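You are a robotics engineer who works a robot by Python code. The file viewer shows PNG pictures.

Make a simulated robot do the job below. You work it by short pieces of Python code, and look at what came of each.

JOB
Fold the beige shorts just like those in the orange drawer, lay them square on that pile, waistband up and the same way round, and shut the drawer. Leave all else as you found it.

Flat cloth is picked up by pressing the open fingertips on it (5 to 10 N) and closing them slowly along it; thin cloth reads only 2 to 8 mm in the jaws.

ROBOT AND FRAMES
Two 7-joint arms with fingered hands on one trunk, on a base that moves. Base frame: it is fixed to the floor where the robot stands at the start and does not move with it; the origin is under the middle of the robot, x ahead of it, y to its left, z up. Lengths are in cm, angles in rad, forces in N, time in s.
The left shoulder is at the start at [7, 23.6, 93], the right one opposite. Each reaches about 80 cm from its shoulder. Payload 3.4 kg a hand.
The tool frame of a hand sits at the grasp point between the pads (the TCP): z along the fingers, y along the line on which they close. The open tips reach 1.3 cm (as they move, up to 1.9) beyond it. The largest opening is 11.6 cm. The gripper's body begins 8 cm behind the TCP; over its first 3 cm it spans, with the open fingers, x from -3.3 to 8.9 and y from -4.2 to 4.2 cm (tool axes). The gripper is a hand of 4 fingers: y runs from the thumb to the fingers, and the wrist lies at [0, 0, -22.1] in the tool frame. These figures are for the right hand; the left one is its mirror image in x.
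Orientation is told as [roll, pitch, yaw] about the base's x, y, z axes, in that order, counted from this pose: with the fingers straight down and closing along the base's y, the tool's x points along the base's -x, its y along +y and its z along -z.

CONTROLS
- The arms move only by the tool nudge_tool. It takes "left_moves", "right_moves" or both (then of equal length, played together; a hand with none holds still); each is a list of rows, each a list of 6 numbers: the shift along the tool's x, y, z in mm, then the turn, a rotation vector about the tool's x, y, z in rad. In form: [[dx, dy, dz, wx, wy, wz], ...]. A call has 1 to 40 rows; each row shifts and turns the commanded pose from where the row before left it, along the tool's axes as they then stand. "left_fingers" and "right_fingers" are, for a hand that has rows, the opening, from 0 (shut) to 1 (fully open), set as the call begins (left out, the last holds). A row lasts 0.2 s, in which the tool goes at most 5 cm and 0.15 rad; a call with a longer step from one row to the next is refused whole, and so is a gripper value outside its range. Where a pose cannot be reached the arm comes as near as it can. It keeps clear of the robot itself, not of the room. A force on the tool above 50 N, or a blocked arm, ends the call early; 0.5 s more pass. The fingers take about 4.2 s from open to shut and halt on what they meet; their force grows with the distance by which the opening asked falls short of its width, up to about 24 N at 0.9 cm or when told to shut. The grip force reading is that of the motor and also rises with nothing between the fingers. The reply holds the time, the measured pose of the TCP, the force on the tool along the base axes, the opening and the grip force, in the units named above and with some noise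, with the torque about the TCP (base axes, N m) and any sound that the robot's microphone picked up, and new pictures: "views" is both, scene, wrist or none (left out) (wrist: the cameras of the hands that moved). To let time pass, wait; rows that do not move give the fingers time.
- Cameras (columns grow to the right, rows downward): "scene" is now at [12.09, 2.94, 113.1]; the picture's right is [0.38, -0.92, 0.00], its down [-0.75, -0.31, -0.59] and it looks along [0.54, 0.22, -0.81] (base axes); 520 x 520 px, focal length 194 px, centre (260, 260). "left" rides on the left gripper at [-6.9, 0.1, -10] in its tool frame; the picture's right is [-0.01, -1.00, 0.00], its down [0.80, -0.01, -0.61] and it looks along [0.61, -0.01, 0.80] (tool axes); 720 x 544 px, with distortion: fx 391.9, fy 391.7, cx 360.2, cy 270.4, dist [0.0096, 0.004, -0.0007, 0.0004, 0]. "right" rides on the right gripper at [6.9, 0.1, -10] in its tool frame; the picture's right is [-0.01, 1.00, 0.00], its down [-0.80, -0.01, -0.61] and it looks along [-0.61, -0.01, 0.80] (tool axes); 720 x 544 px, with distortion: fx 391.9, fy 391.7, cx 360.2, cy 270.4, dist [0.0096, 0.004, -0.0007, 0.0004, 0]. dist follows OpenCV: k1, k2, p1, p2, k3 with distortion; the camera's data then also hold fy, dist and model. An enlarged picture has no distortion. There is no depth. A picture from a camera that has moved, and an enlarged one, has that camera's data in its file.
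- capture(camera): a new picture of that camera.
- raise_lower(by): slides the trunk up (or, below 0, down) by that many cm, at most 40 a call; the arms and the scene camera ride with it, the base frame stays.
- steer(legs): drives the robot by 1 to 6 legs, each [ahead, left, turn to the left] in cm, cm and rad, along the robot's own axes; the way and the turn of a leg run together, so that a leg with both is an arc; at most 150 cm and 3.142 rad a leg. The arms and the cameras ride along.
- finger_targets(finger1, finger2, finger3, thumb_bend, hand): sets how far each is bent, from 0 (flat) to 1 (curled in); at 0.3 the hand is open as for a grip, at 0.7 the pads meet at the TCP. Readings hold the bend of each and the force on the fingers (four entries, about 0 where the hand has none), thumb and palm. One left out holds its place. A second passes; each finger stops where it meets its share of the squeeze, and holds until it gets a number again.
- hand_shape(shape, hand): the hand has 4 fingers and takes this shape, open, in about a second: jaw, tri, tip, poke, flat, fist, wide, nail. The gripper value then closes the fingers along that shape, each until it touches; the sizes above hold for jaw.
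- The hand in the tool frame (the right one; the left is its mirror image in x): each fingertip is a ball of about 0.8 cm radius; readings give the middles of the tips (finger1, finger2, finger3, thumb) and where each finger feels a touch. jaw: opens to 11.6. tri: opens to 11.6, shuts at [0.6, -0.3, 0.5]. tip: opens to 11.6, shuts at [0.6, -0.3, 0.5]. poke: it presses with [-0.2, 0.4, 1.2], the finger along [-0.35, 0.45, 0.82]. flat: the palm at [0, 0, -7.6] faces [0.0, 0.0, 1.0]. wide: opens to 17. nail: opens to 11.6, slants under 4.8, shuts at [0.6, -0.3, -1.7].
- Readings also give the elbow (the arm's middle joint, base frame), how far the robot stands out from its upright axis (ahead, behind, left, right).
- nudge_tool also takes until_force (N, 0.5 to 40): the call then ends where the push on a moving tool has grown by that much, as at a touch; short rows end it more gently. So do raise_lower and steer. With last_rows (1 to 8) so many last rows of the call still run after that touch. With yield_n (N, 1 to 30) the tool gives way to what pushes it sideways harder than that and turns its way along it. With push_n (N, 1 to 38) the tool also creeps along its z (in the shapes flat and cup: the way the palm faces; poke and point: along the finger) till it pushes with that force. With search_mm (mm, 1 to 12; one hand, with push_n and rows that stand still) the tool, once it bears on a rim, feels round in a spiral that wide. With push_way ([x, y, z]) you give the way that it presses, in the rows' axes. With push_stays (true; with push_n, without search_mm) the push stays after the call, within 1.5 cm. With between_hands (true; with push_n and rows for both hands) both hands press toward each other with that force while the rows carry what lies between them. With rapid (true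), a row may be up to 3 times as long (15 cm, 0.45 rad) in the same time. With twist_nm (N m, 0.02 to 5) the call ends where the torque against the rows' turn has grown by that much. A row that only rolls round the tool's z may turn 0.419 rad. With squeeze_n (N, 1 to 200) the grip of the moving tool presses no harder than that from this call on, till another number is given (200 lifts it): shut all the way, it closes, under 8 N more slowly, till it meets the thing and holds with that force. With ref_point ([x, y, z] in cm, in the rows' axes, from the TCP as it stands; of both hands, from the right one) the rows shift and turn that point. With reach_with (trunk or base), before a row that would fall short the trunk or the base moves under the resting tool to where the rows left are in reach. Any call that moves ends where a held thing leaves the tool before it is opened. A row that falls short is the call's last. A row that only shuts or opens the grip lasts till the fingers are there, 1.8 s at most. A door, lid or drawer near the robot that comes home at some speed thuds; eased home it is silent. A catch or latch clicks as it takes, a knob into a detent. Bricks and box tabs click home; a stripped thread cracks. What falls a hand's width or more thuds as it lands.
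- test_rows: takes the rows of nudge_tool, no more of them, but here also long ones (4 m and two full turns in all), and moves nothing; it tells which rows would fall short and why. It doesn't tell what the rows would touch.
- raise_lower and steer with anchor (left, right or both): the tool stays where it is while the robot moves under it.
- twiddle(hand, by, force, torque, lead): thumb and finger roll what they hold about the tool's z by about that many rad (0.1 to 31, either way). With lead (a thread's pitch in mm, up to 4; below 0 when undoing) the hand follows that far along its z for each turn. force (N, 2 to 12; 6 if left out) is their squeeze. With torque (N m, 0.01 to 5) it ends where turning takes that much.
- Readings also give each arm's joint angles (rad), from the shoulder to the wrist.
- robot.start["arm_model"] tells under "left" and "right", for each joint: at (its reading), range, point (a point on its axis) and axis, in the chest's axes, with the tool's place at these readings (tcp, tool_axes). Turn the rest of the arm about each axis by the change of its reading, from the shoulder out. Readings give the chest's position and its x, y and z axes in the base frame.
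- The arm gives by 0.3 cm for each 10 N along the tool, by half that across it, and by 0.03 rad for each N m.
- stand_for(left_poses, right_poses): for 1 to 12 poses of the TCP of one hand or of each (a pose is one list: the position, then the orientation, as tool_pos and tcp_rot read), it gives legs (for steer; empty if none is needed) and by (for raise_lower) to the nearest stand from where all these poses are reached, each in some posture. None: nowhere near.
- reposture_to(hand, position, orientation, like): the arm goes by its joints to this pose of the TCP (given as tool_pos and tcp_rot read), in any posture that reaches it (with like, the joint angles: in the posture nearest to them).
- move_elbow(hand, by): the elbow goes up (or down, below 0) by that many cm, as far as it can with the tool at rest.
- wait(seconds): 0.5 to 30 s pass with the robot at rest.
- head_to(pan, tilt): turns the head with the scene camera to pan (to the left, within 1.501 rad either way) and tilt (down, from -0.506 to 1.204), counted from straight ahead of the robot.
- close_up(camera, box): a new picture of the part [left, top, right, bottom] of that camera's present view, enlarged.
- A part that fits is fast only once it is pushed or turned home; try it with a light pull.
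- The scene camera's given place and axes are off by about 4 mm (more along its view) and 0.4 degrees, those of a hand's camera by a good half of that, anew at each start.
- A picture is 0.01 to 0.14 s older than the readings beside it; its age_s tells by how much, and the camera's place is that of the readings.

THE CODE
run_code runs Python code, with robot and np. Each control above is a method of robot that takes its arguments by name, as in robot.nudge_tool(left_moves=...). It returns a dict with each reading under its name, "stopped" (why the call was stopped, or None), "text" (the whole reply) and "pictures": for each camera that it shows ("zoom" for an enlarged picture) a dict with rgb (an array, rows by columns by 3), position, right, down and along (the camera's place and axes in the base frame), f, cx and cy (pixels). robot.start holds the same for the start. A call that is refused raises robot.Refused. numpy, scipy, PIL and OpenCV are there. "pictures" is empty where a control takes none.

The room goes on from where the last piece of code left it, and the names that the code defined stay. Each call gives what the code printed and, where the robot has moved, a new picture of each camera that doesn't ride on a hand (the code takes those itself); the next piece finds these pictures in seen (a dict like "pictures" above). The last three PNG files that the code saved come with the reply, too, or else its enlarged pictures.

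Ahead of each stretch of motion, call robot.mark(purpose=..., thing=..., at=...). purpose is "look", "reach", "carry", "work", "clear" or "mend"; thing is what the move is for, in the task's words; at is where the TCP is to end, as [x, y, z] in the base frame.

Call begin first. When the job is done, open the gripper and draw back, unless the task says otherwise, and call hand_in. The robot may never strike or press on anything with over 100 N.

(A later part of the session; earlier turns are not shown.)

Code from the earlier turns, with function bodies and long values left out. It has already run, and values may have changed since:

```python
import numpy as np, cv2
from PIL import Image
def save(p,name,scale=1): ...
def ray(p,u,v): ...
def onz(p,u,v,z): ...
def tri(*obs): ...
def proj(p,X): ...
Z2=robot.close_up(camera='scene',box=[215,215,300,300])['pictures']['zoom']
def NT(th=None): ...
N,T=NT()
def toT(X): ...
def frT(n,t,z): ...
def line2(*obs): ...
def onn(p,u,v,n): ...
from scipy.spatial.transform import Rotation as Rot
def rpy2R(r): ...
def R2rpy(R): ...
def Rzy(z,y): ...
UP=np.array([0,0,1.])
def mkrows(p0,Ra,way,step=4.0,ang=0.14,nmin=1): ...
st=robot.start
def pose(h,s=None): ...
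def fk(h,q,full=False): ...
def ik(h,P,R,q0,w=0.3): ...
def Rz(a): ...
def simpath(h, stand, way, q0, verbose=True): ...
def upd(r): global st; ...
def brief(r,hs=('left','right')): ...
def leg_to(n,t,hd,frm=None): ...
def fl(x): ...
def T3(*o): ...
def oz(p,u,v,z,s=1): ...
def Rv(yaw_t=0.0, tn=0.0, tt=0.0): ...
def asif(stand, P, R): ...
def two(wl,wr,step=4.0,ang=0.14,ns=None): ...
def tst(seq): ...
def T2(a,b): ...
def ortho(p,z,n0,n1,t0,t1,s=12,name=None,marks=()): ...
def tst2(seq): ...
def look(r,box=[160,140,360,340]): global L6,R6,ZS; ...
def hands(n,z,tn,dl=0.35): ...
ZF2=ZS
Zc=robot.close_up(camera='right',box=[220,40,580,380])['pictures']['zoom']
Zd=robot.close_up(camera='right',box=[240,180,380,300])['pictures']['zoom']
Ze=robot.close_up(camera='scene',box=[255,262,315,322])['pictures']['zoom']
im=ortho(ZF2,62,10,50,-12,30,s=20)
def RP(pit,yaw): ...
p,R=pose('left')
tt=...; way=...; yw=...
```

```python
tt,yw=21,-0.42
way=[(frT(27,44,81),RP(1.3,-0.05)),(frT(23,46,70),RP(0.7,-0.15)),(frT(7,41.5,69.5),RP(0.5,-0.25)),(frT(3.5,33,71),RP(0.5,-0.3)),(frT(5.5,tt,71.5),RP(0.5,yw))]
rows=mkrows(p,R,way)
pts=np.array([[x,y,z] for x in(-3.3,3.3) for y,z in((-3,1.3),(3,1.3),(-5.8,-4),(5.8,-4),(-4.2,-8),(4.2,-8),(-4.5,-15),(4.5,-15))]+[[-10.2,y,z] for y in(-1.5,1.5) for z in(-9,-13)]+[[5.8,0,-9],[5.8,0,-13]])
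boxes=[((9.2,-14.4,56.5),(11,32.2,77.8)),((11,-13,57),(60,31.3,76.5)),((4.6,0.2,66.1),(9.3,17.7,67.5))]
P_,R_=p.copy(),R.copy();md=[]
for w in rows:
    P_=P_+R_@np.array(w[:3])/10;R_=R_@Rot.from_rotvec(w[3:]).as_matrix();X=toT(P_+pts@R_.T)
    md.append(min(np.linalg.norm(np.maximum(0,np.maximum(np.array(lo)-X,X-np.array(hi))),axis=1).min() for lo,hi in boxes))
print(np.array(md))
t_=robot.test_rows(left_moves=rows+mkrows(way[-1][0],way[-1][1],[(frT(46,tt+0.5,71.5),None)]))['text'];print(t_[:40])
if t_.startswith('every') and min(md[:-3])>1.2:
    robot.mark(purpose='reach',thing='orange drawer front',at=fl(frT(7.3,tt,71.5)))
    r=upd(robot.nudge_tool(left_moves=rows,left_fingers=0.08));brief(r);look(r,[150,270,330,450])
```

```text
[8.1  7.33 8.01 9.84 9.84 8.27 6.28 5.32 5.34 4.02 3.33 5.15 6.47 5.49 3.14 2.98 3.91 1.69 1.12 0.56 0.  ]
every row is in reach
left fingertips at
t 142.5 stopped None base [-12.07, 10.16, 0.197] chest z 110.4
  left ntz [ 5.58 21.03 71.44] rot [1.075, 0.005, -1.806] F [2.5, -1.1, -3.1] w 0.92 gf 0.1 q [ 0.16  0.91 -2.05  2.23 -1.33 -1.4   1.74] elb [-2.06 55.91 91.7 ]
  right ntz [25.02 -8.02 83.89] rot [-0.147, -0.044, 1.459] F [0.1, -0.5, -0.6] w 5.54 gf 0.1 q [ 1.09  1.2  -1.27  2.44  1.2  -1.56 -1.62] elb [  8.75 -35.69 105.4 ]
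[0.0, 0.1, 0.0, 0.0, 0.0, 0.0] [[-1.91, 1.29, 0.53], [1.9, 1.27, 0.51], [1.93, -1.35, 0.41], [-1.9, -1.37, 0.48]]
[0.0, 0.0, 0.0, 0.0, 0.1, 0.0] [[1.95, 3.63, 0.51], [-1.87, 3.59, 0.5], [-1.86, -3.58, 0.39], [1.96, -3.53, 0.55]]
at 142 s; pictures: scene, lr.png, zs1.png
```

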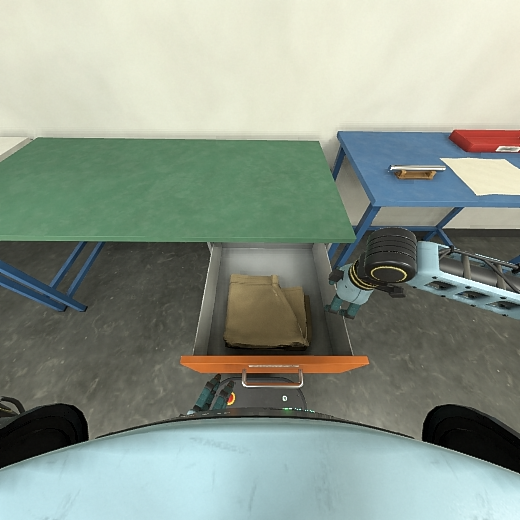

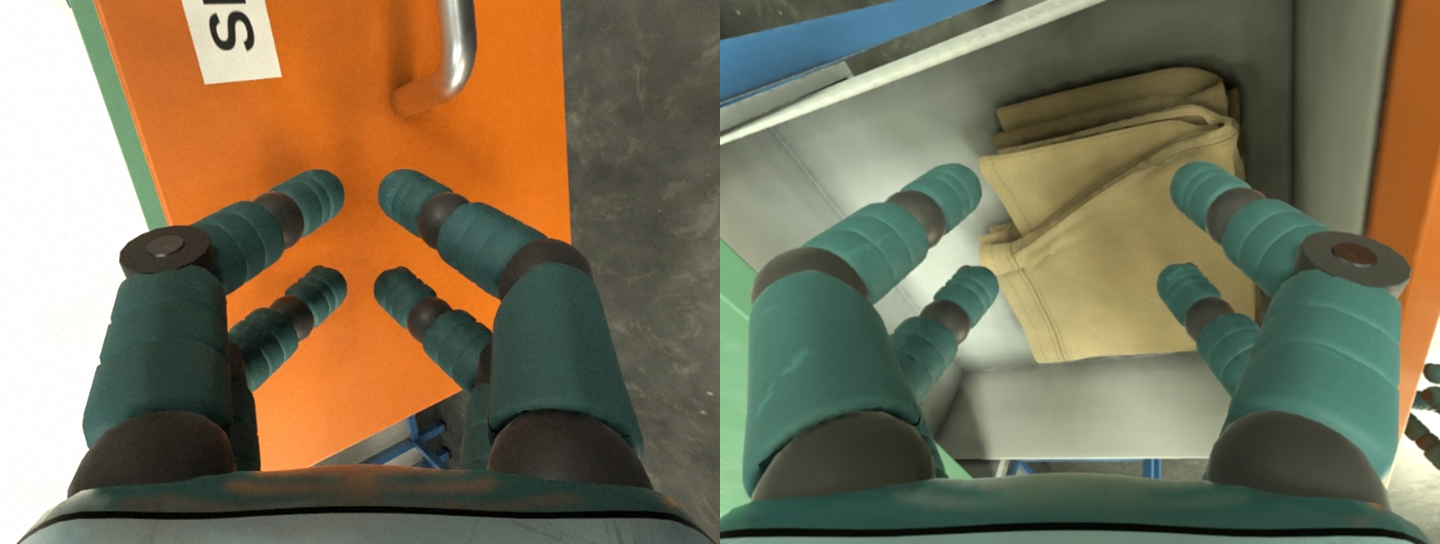

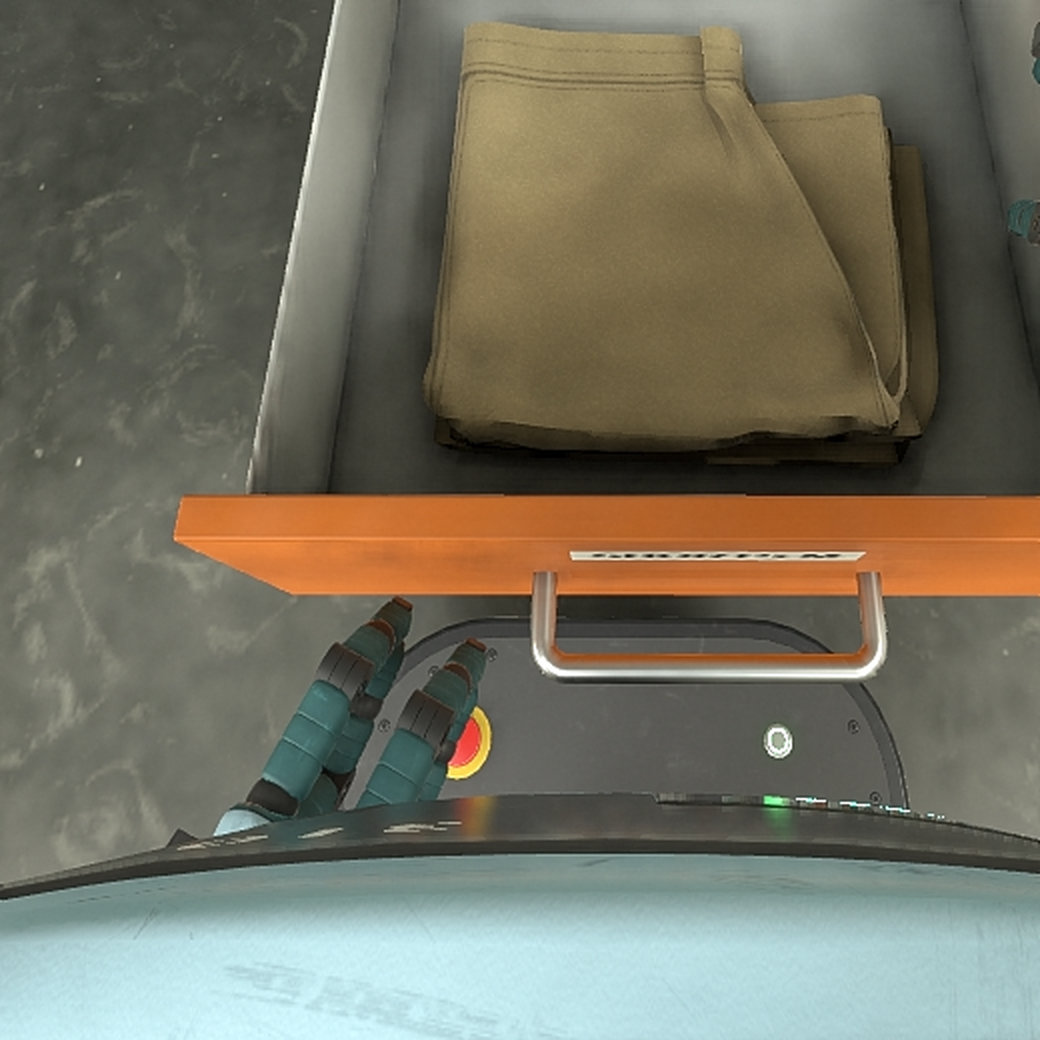

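```python
robot.mark(purpose='work',thing='shut the orange drawer',at=fl(frT(45.3,21.4,71.5)))
p,R=pose('left')
rows=mkrows(p,R,[(frT(8,21,71.5),RP(0.5,yw),5),(frT(11,21,71.5),RP(0.5,yw),3),(frT(36,21.3,71.5),RP(0.5,-0.25),18),(frT(39,21.4,71.5),RP(0.5,-0.25),4)])
r=upd(robot.nudge_tool(left_moves=rows));brief(r,['left'])
Zm=robot.close_up(camera='scene',box=[190,200,350,360])['pictures']['zoom']; save(Zm,'z1.png',1.5)
if r['stopped'] is None:
    p,R=pose('left')
    rows=mkrows(p,R,[(frT(47,21.5,71.5),None)],step=0.4)
    r=upd(robot.nudge_tool(left_moves=rows,until_force=9));brief(r,['left'])
    print([l for l in r['text'].split('\n') if 'sound' in l or 'hear' in l or 'click' in l or 'thud' in l])
    look(r,[190,200,350,360])
```

```text
t 149.1 stopped None base [-12.07, 10.16, 0.195] chest z 110.34
  left ntz [38.95 21.29 71.43] rot [1.066, -0.002, -1.644] F [-0.3, -3.1, -2.7] w 0.88 gf 0.1 q [ 0.7   0.76 -1.58  1.92 -0.43 -0.95  1.62] elb [10.38 52.79 93.71]
t 153.8 stopped stopped in row 21 (left hand): the force on the tool changed by as much as was asked; the commanded pose now lies on the row's line, as far along as the tool got base [-12.06, 10.16, 0.195] chest z 110.39
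  left ntz [45.81 21.49 71.53] rot [1.066, -0.005, -1.641] F [-3.3, -3.4, -4.4] w 0.92 gf 0.1 q [ 0.8   0.67 -1.54  1.7  -0.31 -0.81  1.58] elb [12.96 50.79 94.2 ]
['heard: thud']
[0.0, 5.7, 0.0, 0.0, 0.0, 0.1] [[-1.91, 1.29, 0.53], [1.89, 0.98, 0.38], [1.93, -1.35, 0.41], [-1.9, -1.37, 0.48]]
[0.0, 0.0, 0.1, 0.0, 0.0, 0.0] [[1.95, 3.63, 0.51], [-1.87, 3.59, 0.5], [-1.86, -3.58, 0.39], [1.96, -3.53, 0.55]]
at 154 s; pictures: scene, z1.png, lr.png, zs1.png
```

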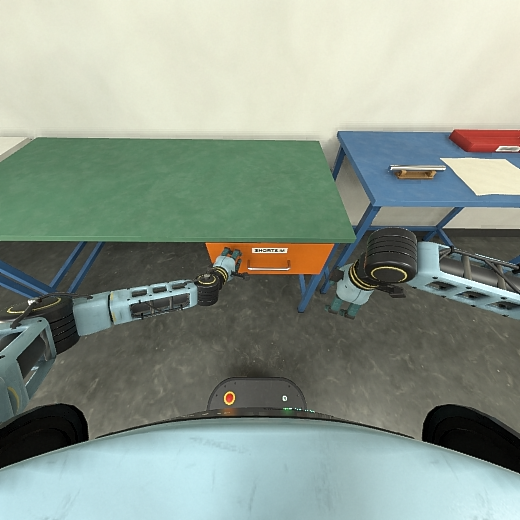

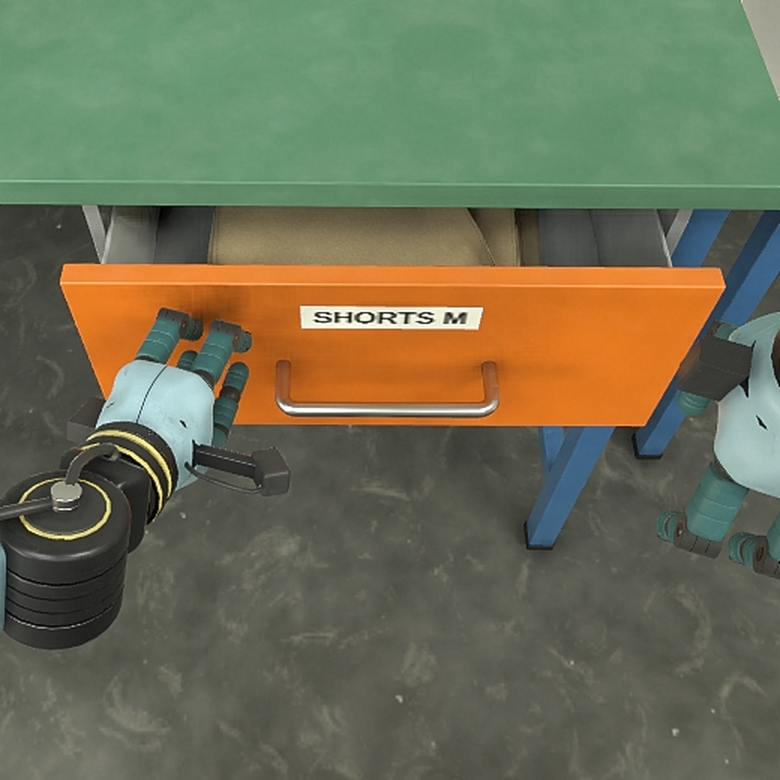

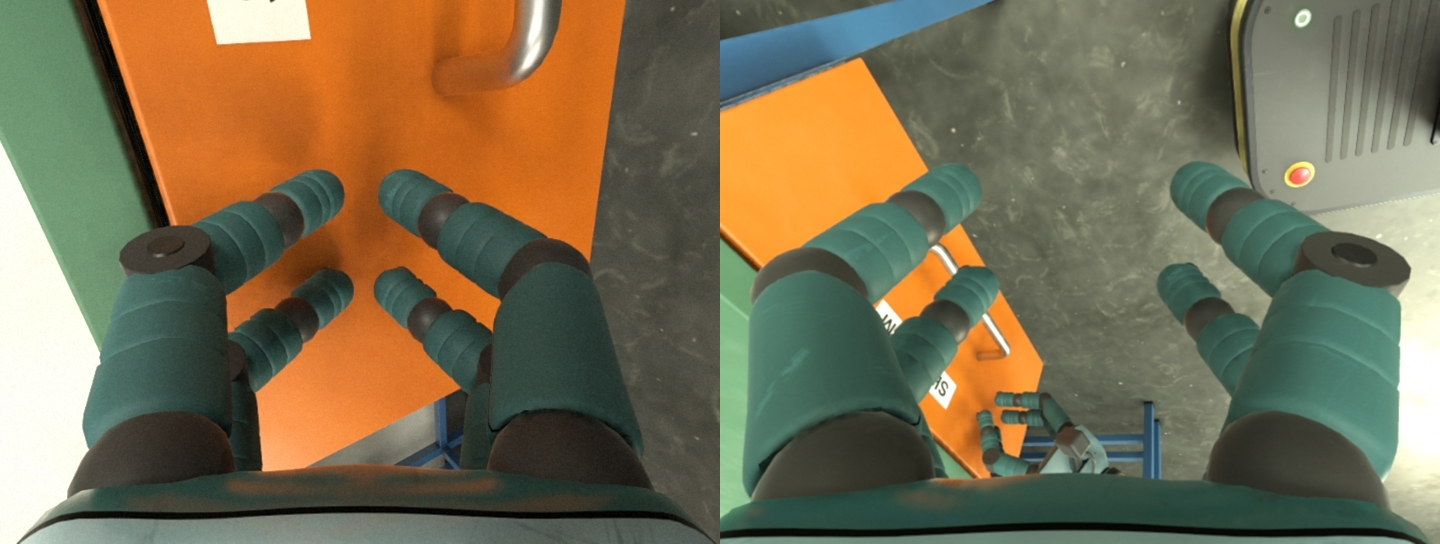

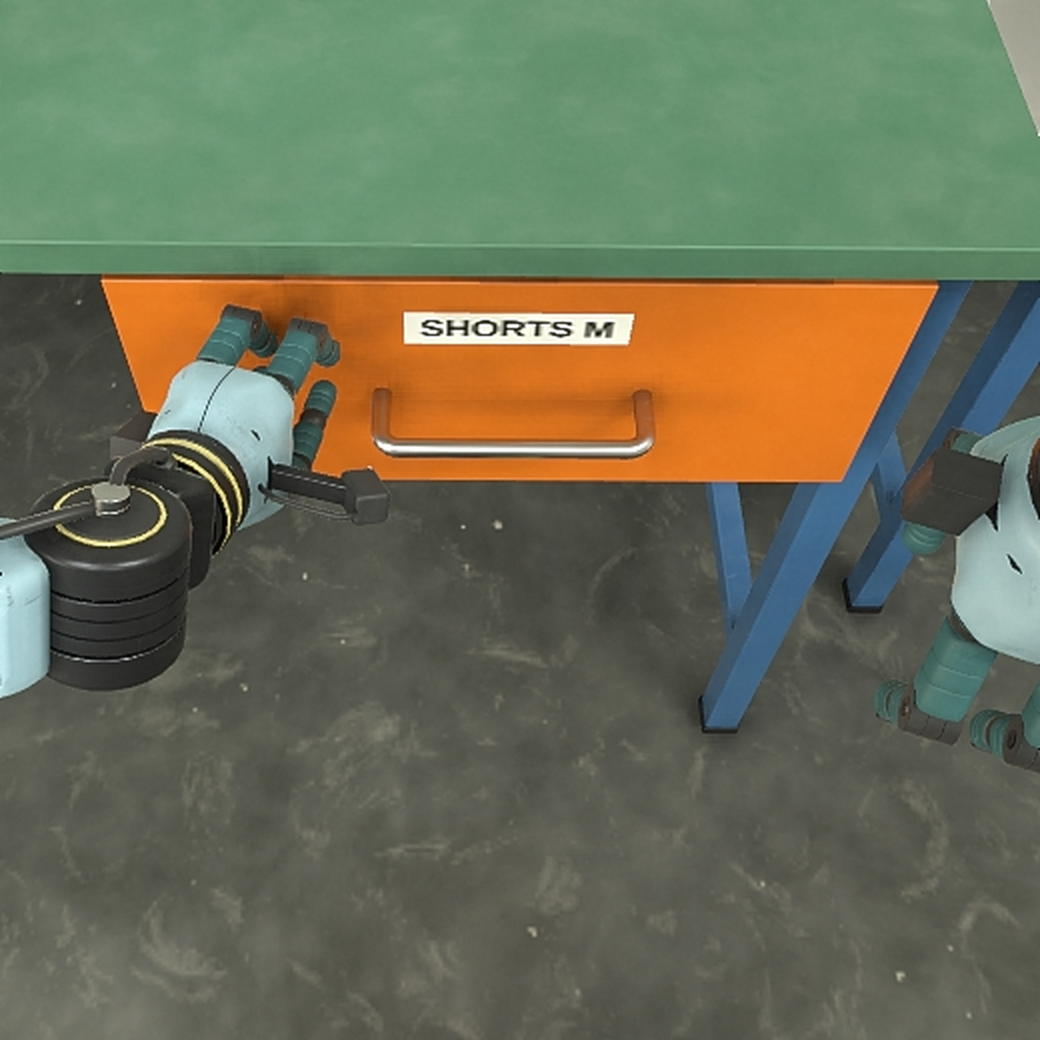

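```python
robot.mark(purpose='clear',thing='orange drawer',at=fl(frT(27,30,76)))
pr,Rr=pose('right')
a,b=two([(frT(40,22.5,72),None),(frT(27,30,75),RP(0.55,-0.2))],[(pr,Rr),(pr,Rr)],ns=[3,9])
r=upd(robot.nudge_tool(left_moves=a,right_moves=b,left_fingers=1.0,right_fingers=1.0));brief(r)
ZE=robot.close_up(camera='scene',box=[190,200,350,360])['pictures']['zoom']; save(ZE,'z1.png',2)
print('label',onn(ZE,404/2,312/2,47.44),onn(ZE,634/2,314/2,47.44))
print('now',T2((ZE,404,312),(Z2,229,206)),T2((ZE,634,314),(Z2,814,297)))
R8=robot.capture(camera='right')['pictures']['right'];L8=robot.capture(camera='left')['pictures']['left']
Image.fromarray(np.hstack([L8['rgb'],R8['rgb']])).save('lr.png')
```

```text
t 156.8 stopped None base [-12.07, 10.16, 0.195] chest z 110.46
  left ntz [27.11 30.02 74.96] rot [1.021, 0.0, -1.59] F [3.0, -1.5, -2.8] w 11.59 gf 0.0 q [ 0.54  1.21 -1.65  2.38 -0.63 -1.07  1.72] elb [ 2.36 60.58 99.8 ]
  right ntz [25.01 -8.01 83.89] rot [-0.147, -0.044, 1.459] F [-0.2, -0.7, 0.2] w 11.56 gf 0.1 q [ 1.09  1.2  -1.27  2.45  1.2  -1.55 -1.61] elb [  8.75 -35.69 105.4 ]
label [47.44 15.65 74.97] [47.44  2.61 74.94]
now (array([48.18, 15.71, 74.04]), [0.02, 0.02]) (array([48.74,  2.33, 73.37]), [0.02, 0.02])
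at 157 s; pictures: scene, z1.png, lr.png
```

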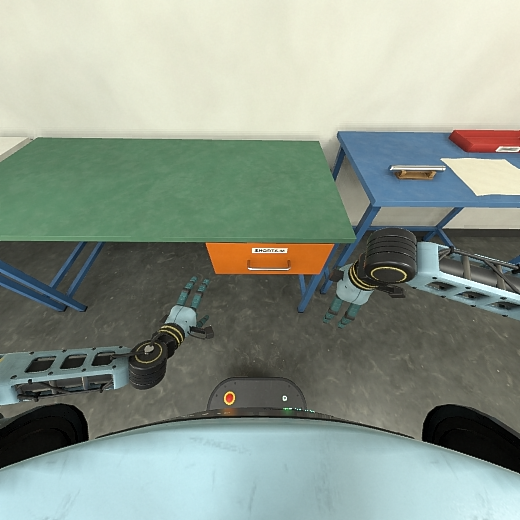

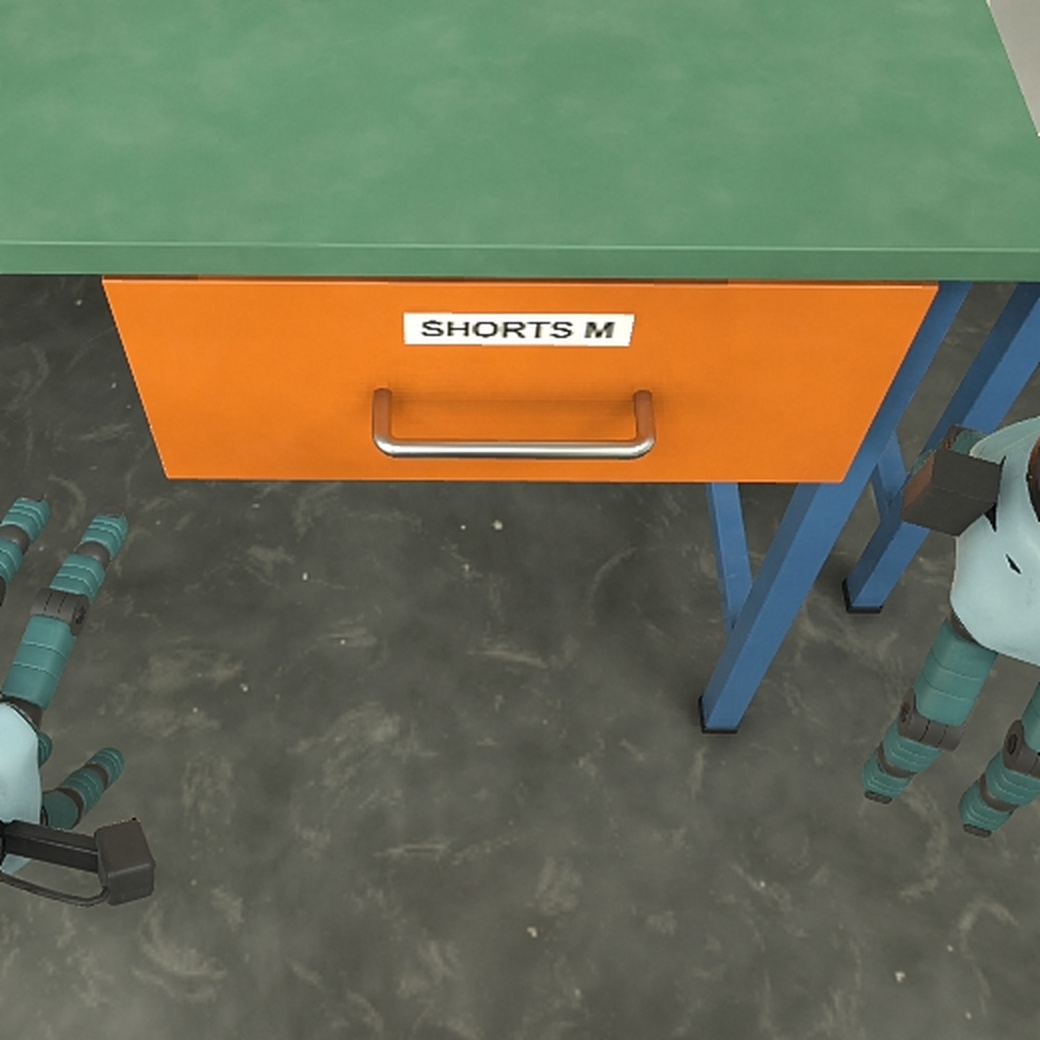

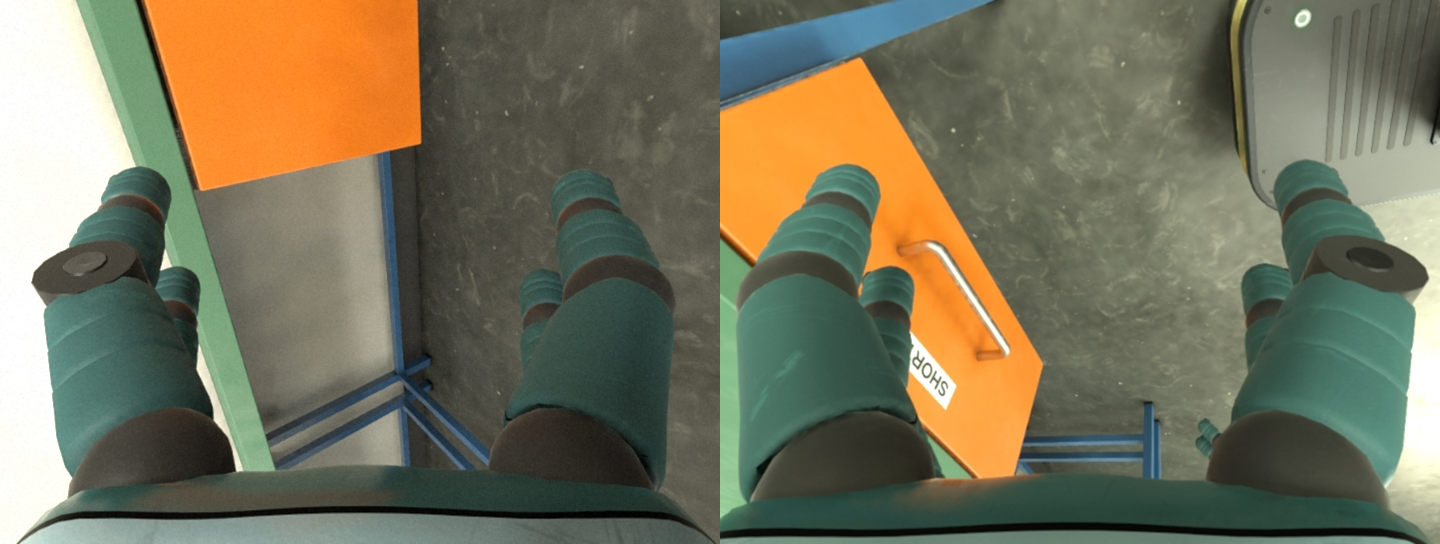

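Request:
hand_in()

```text
Handed in.
```

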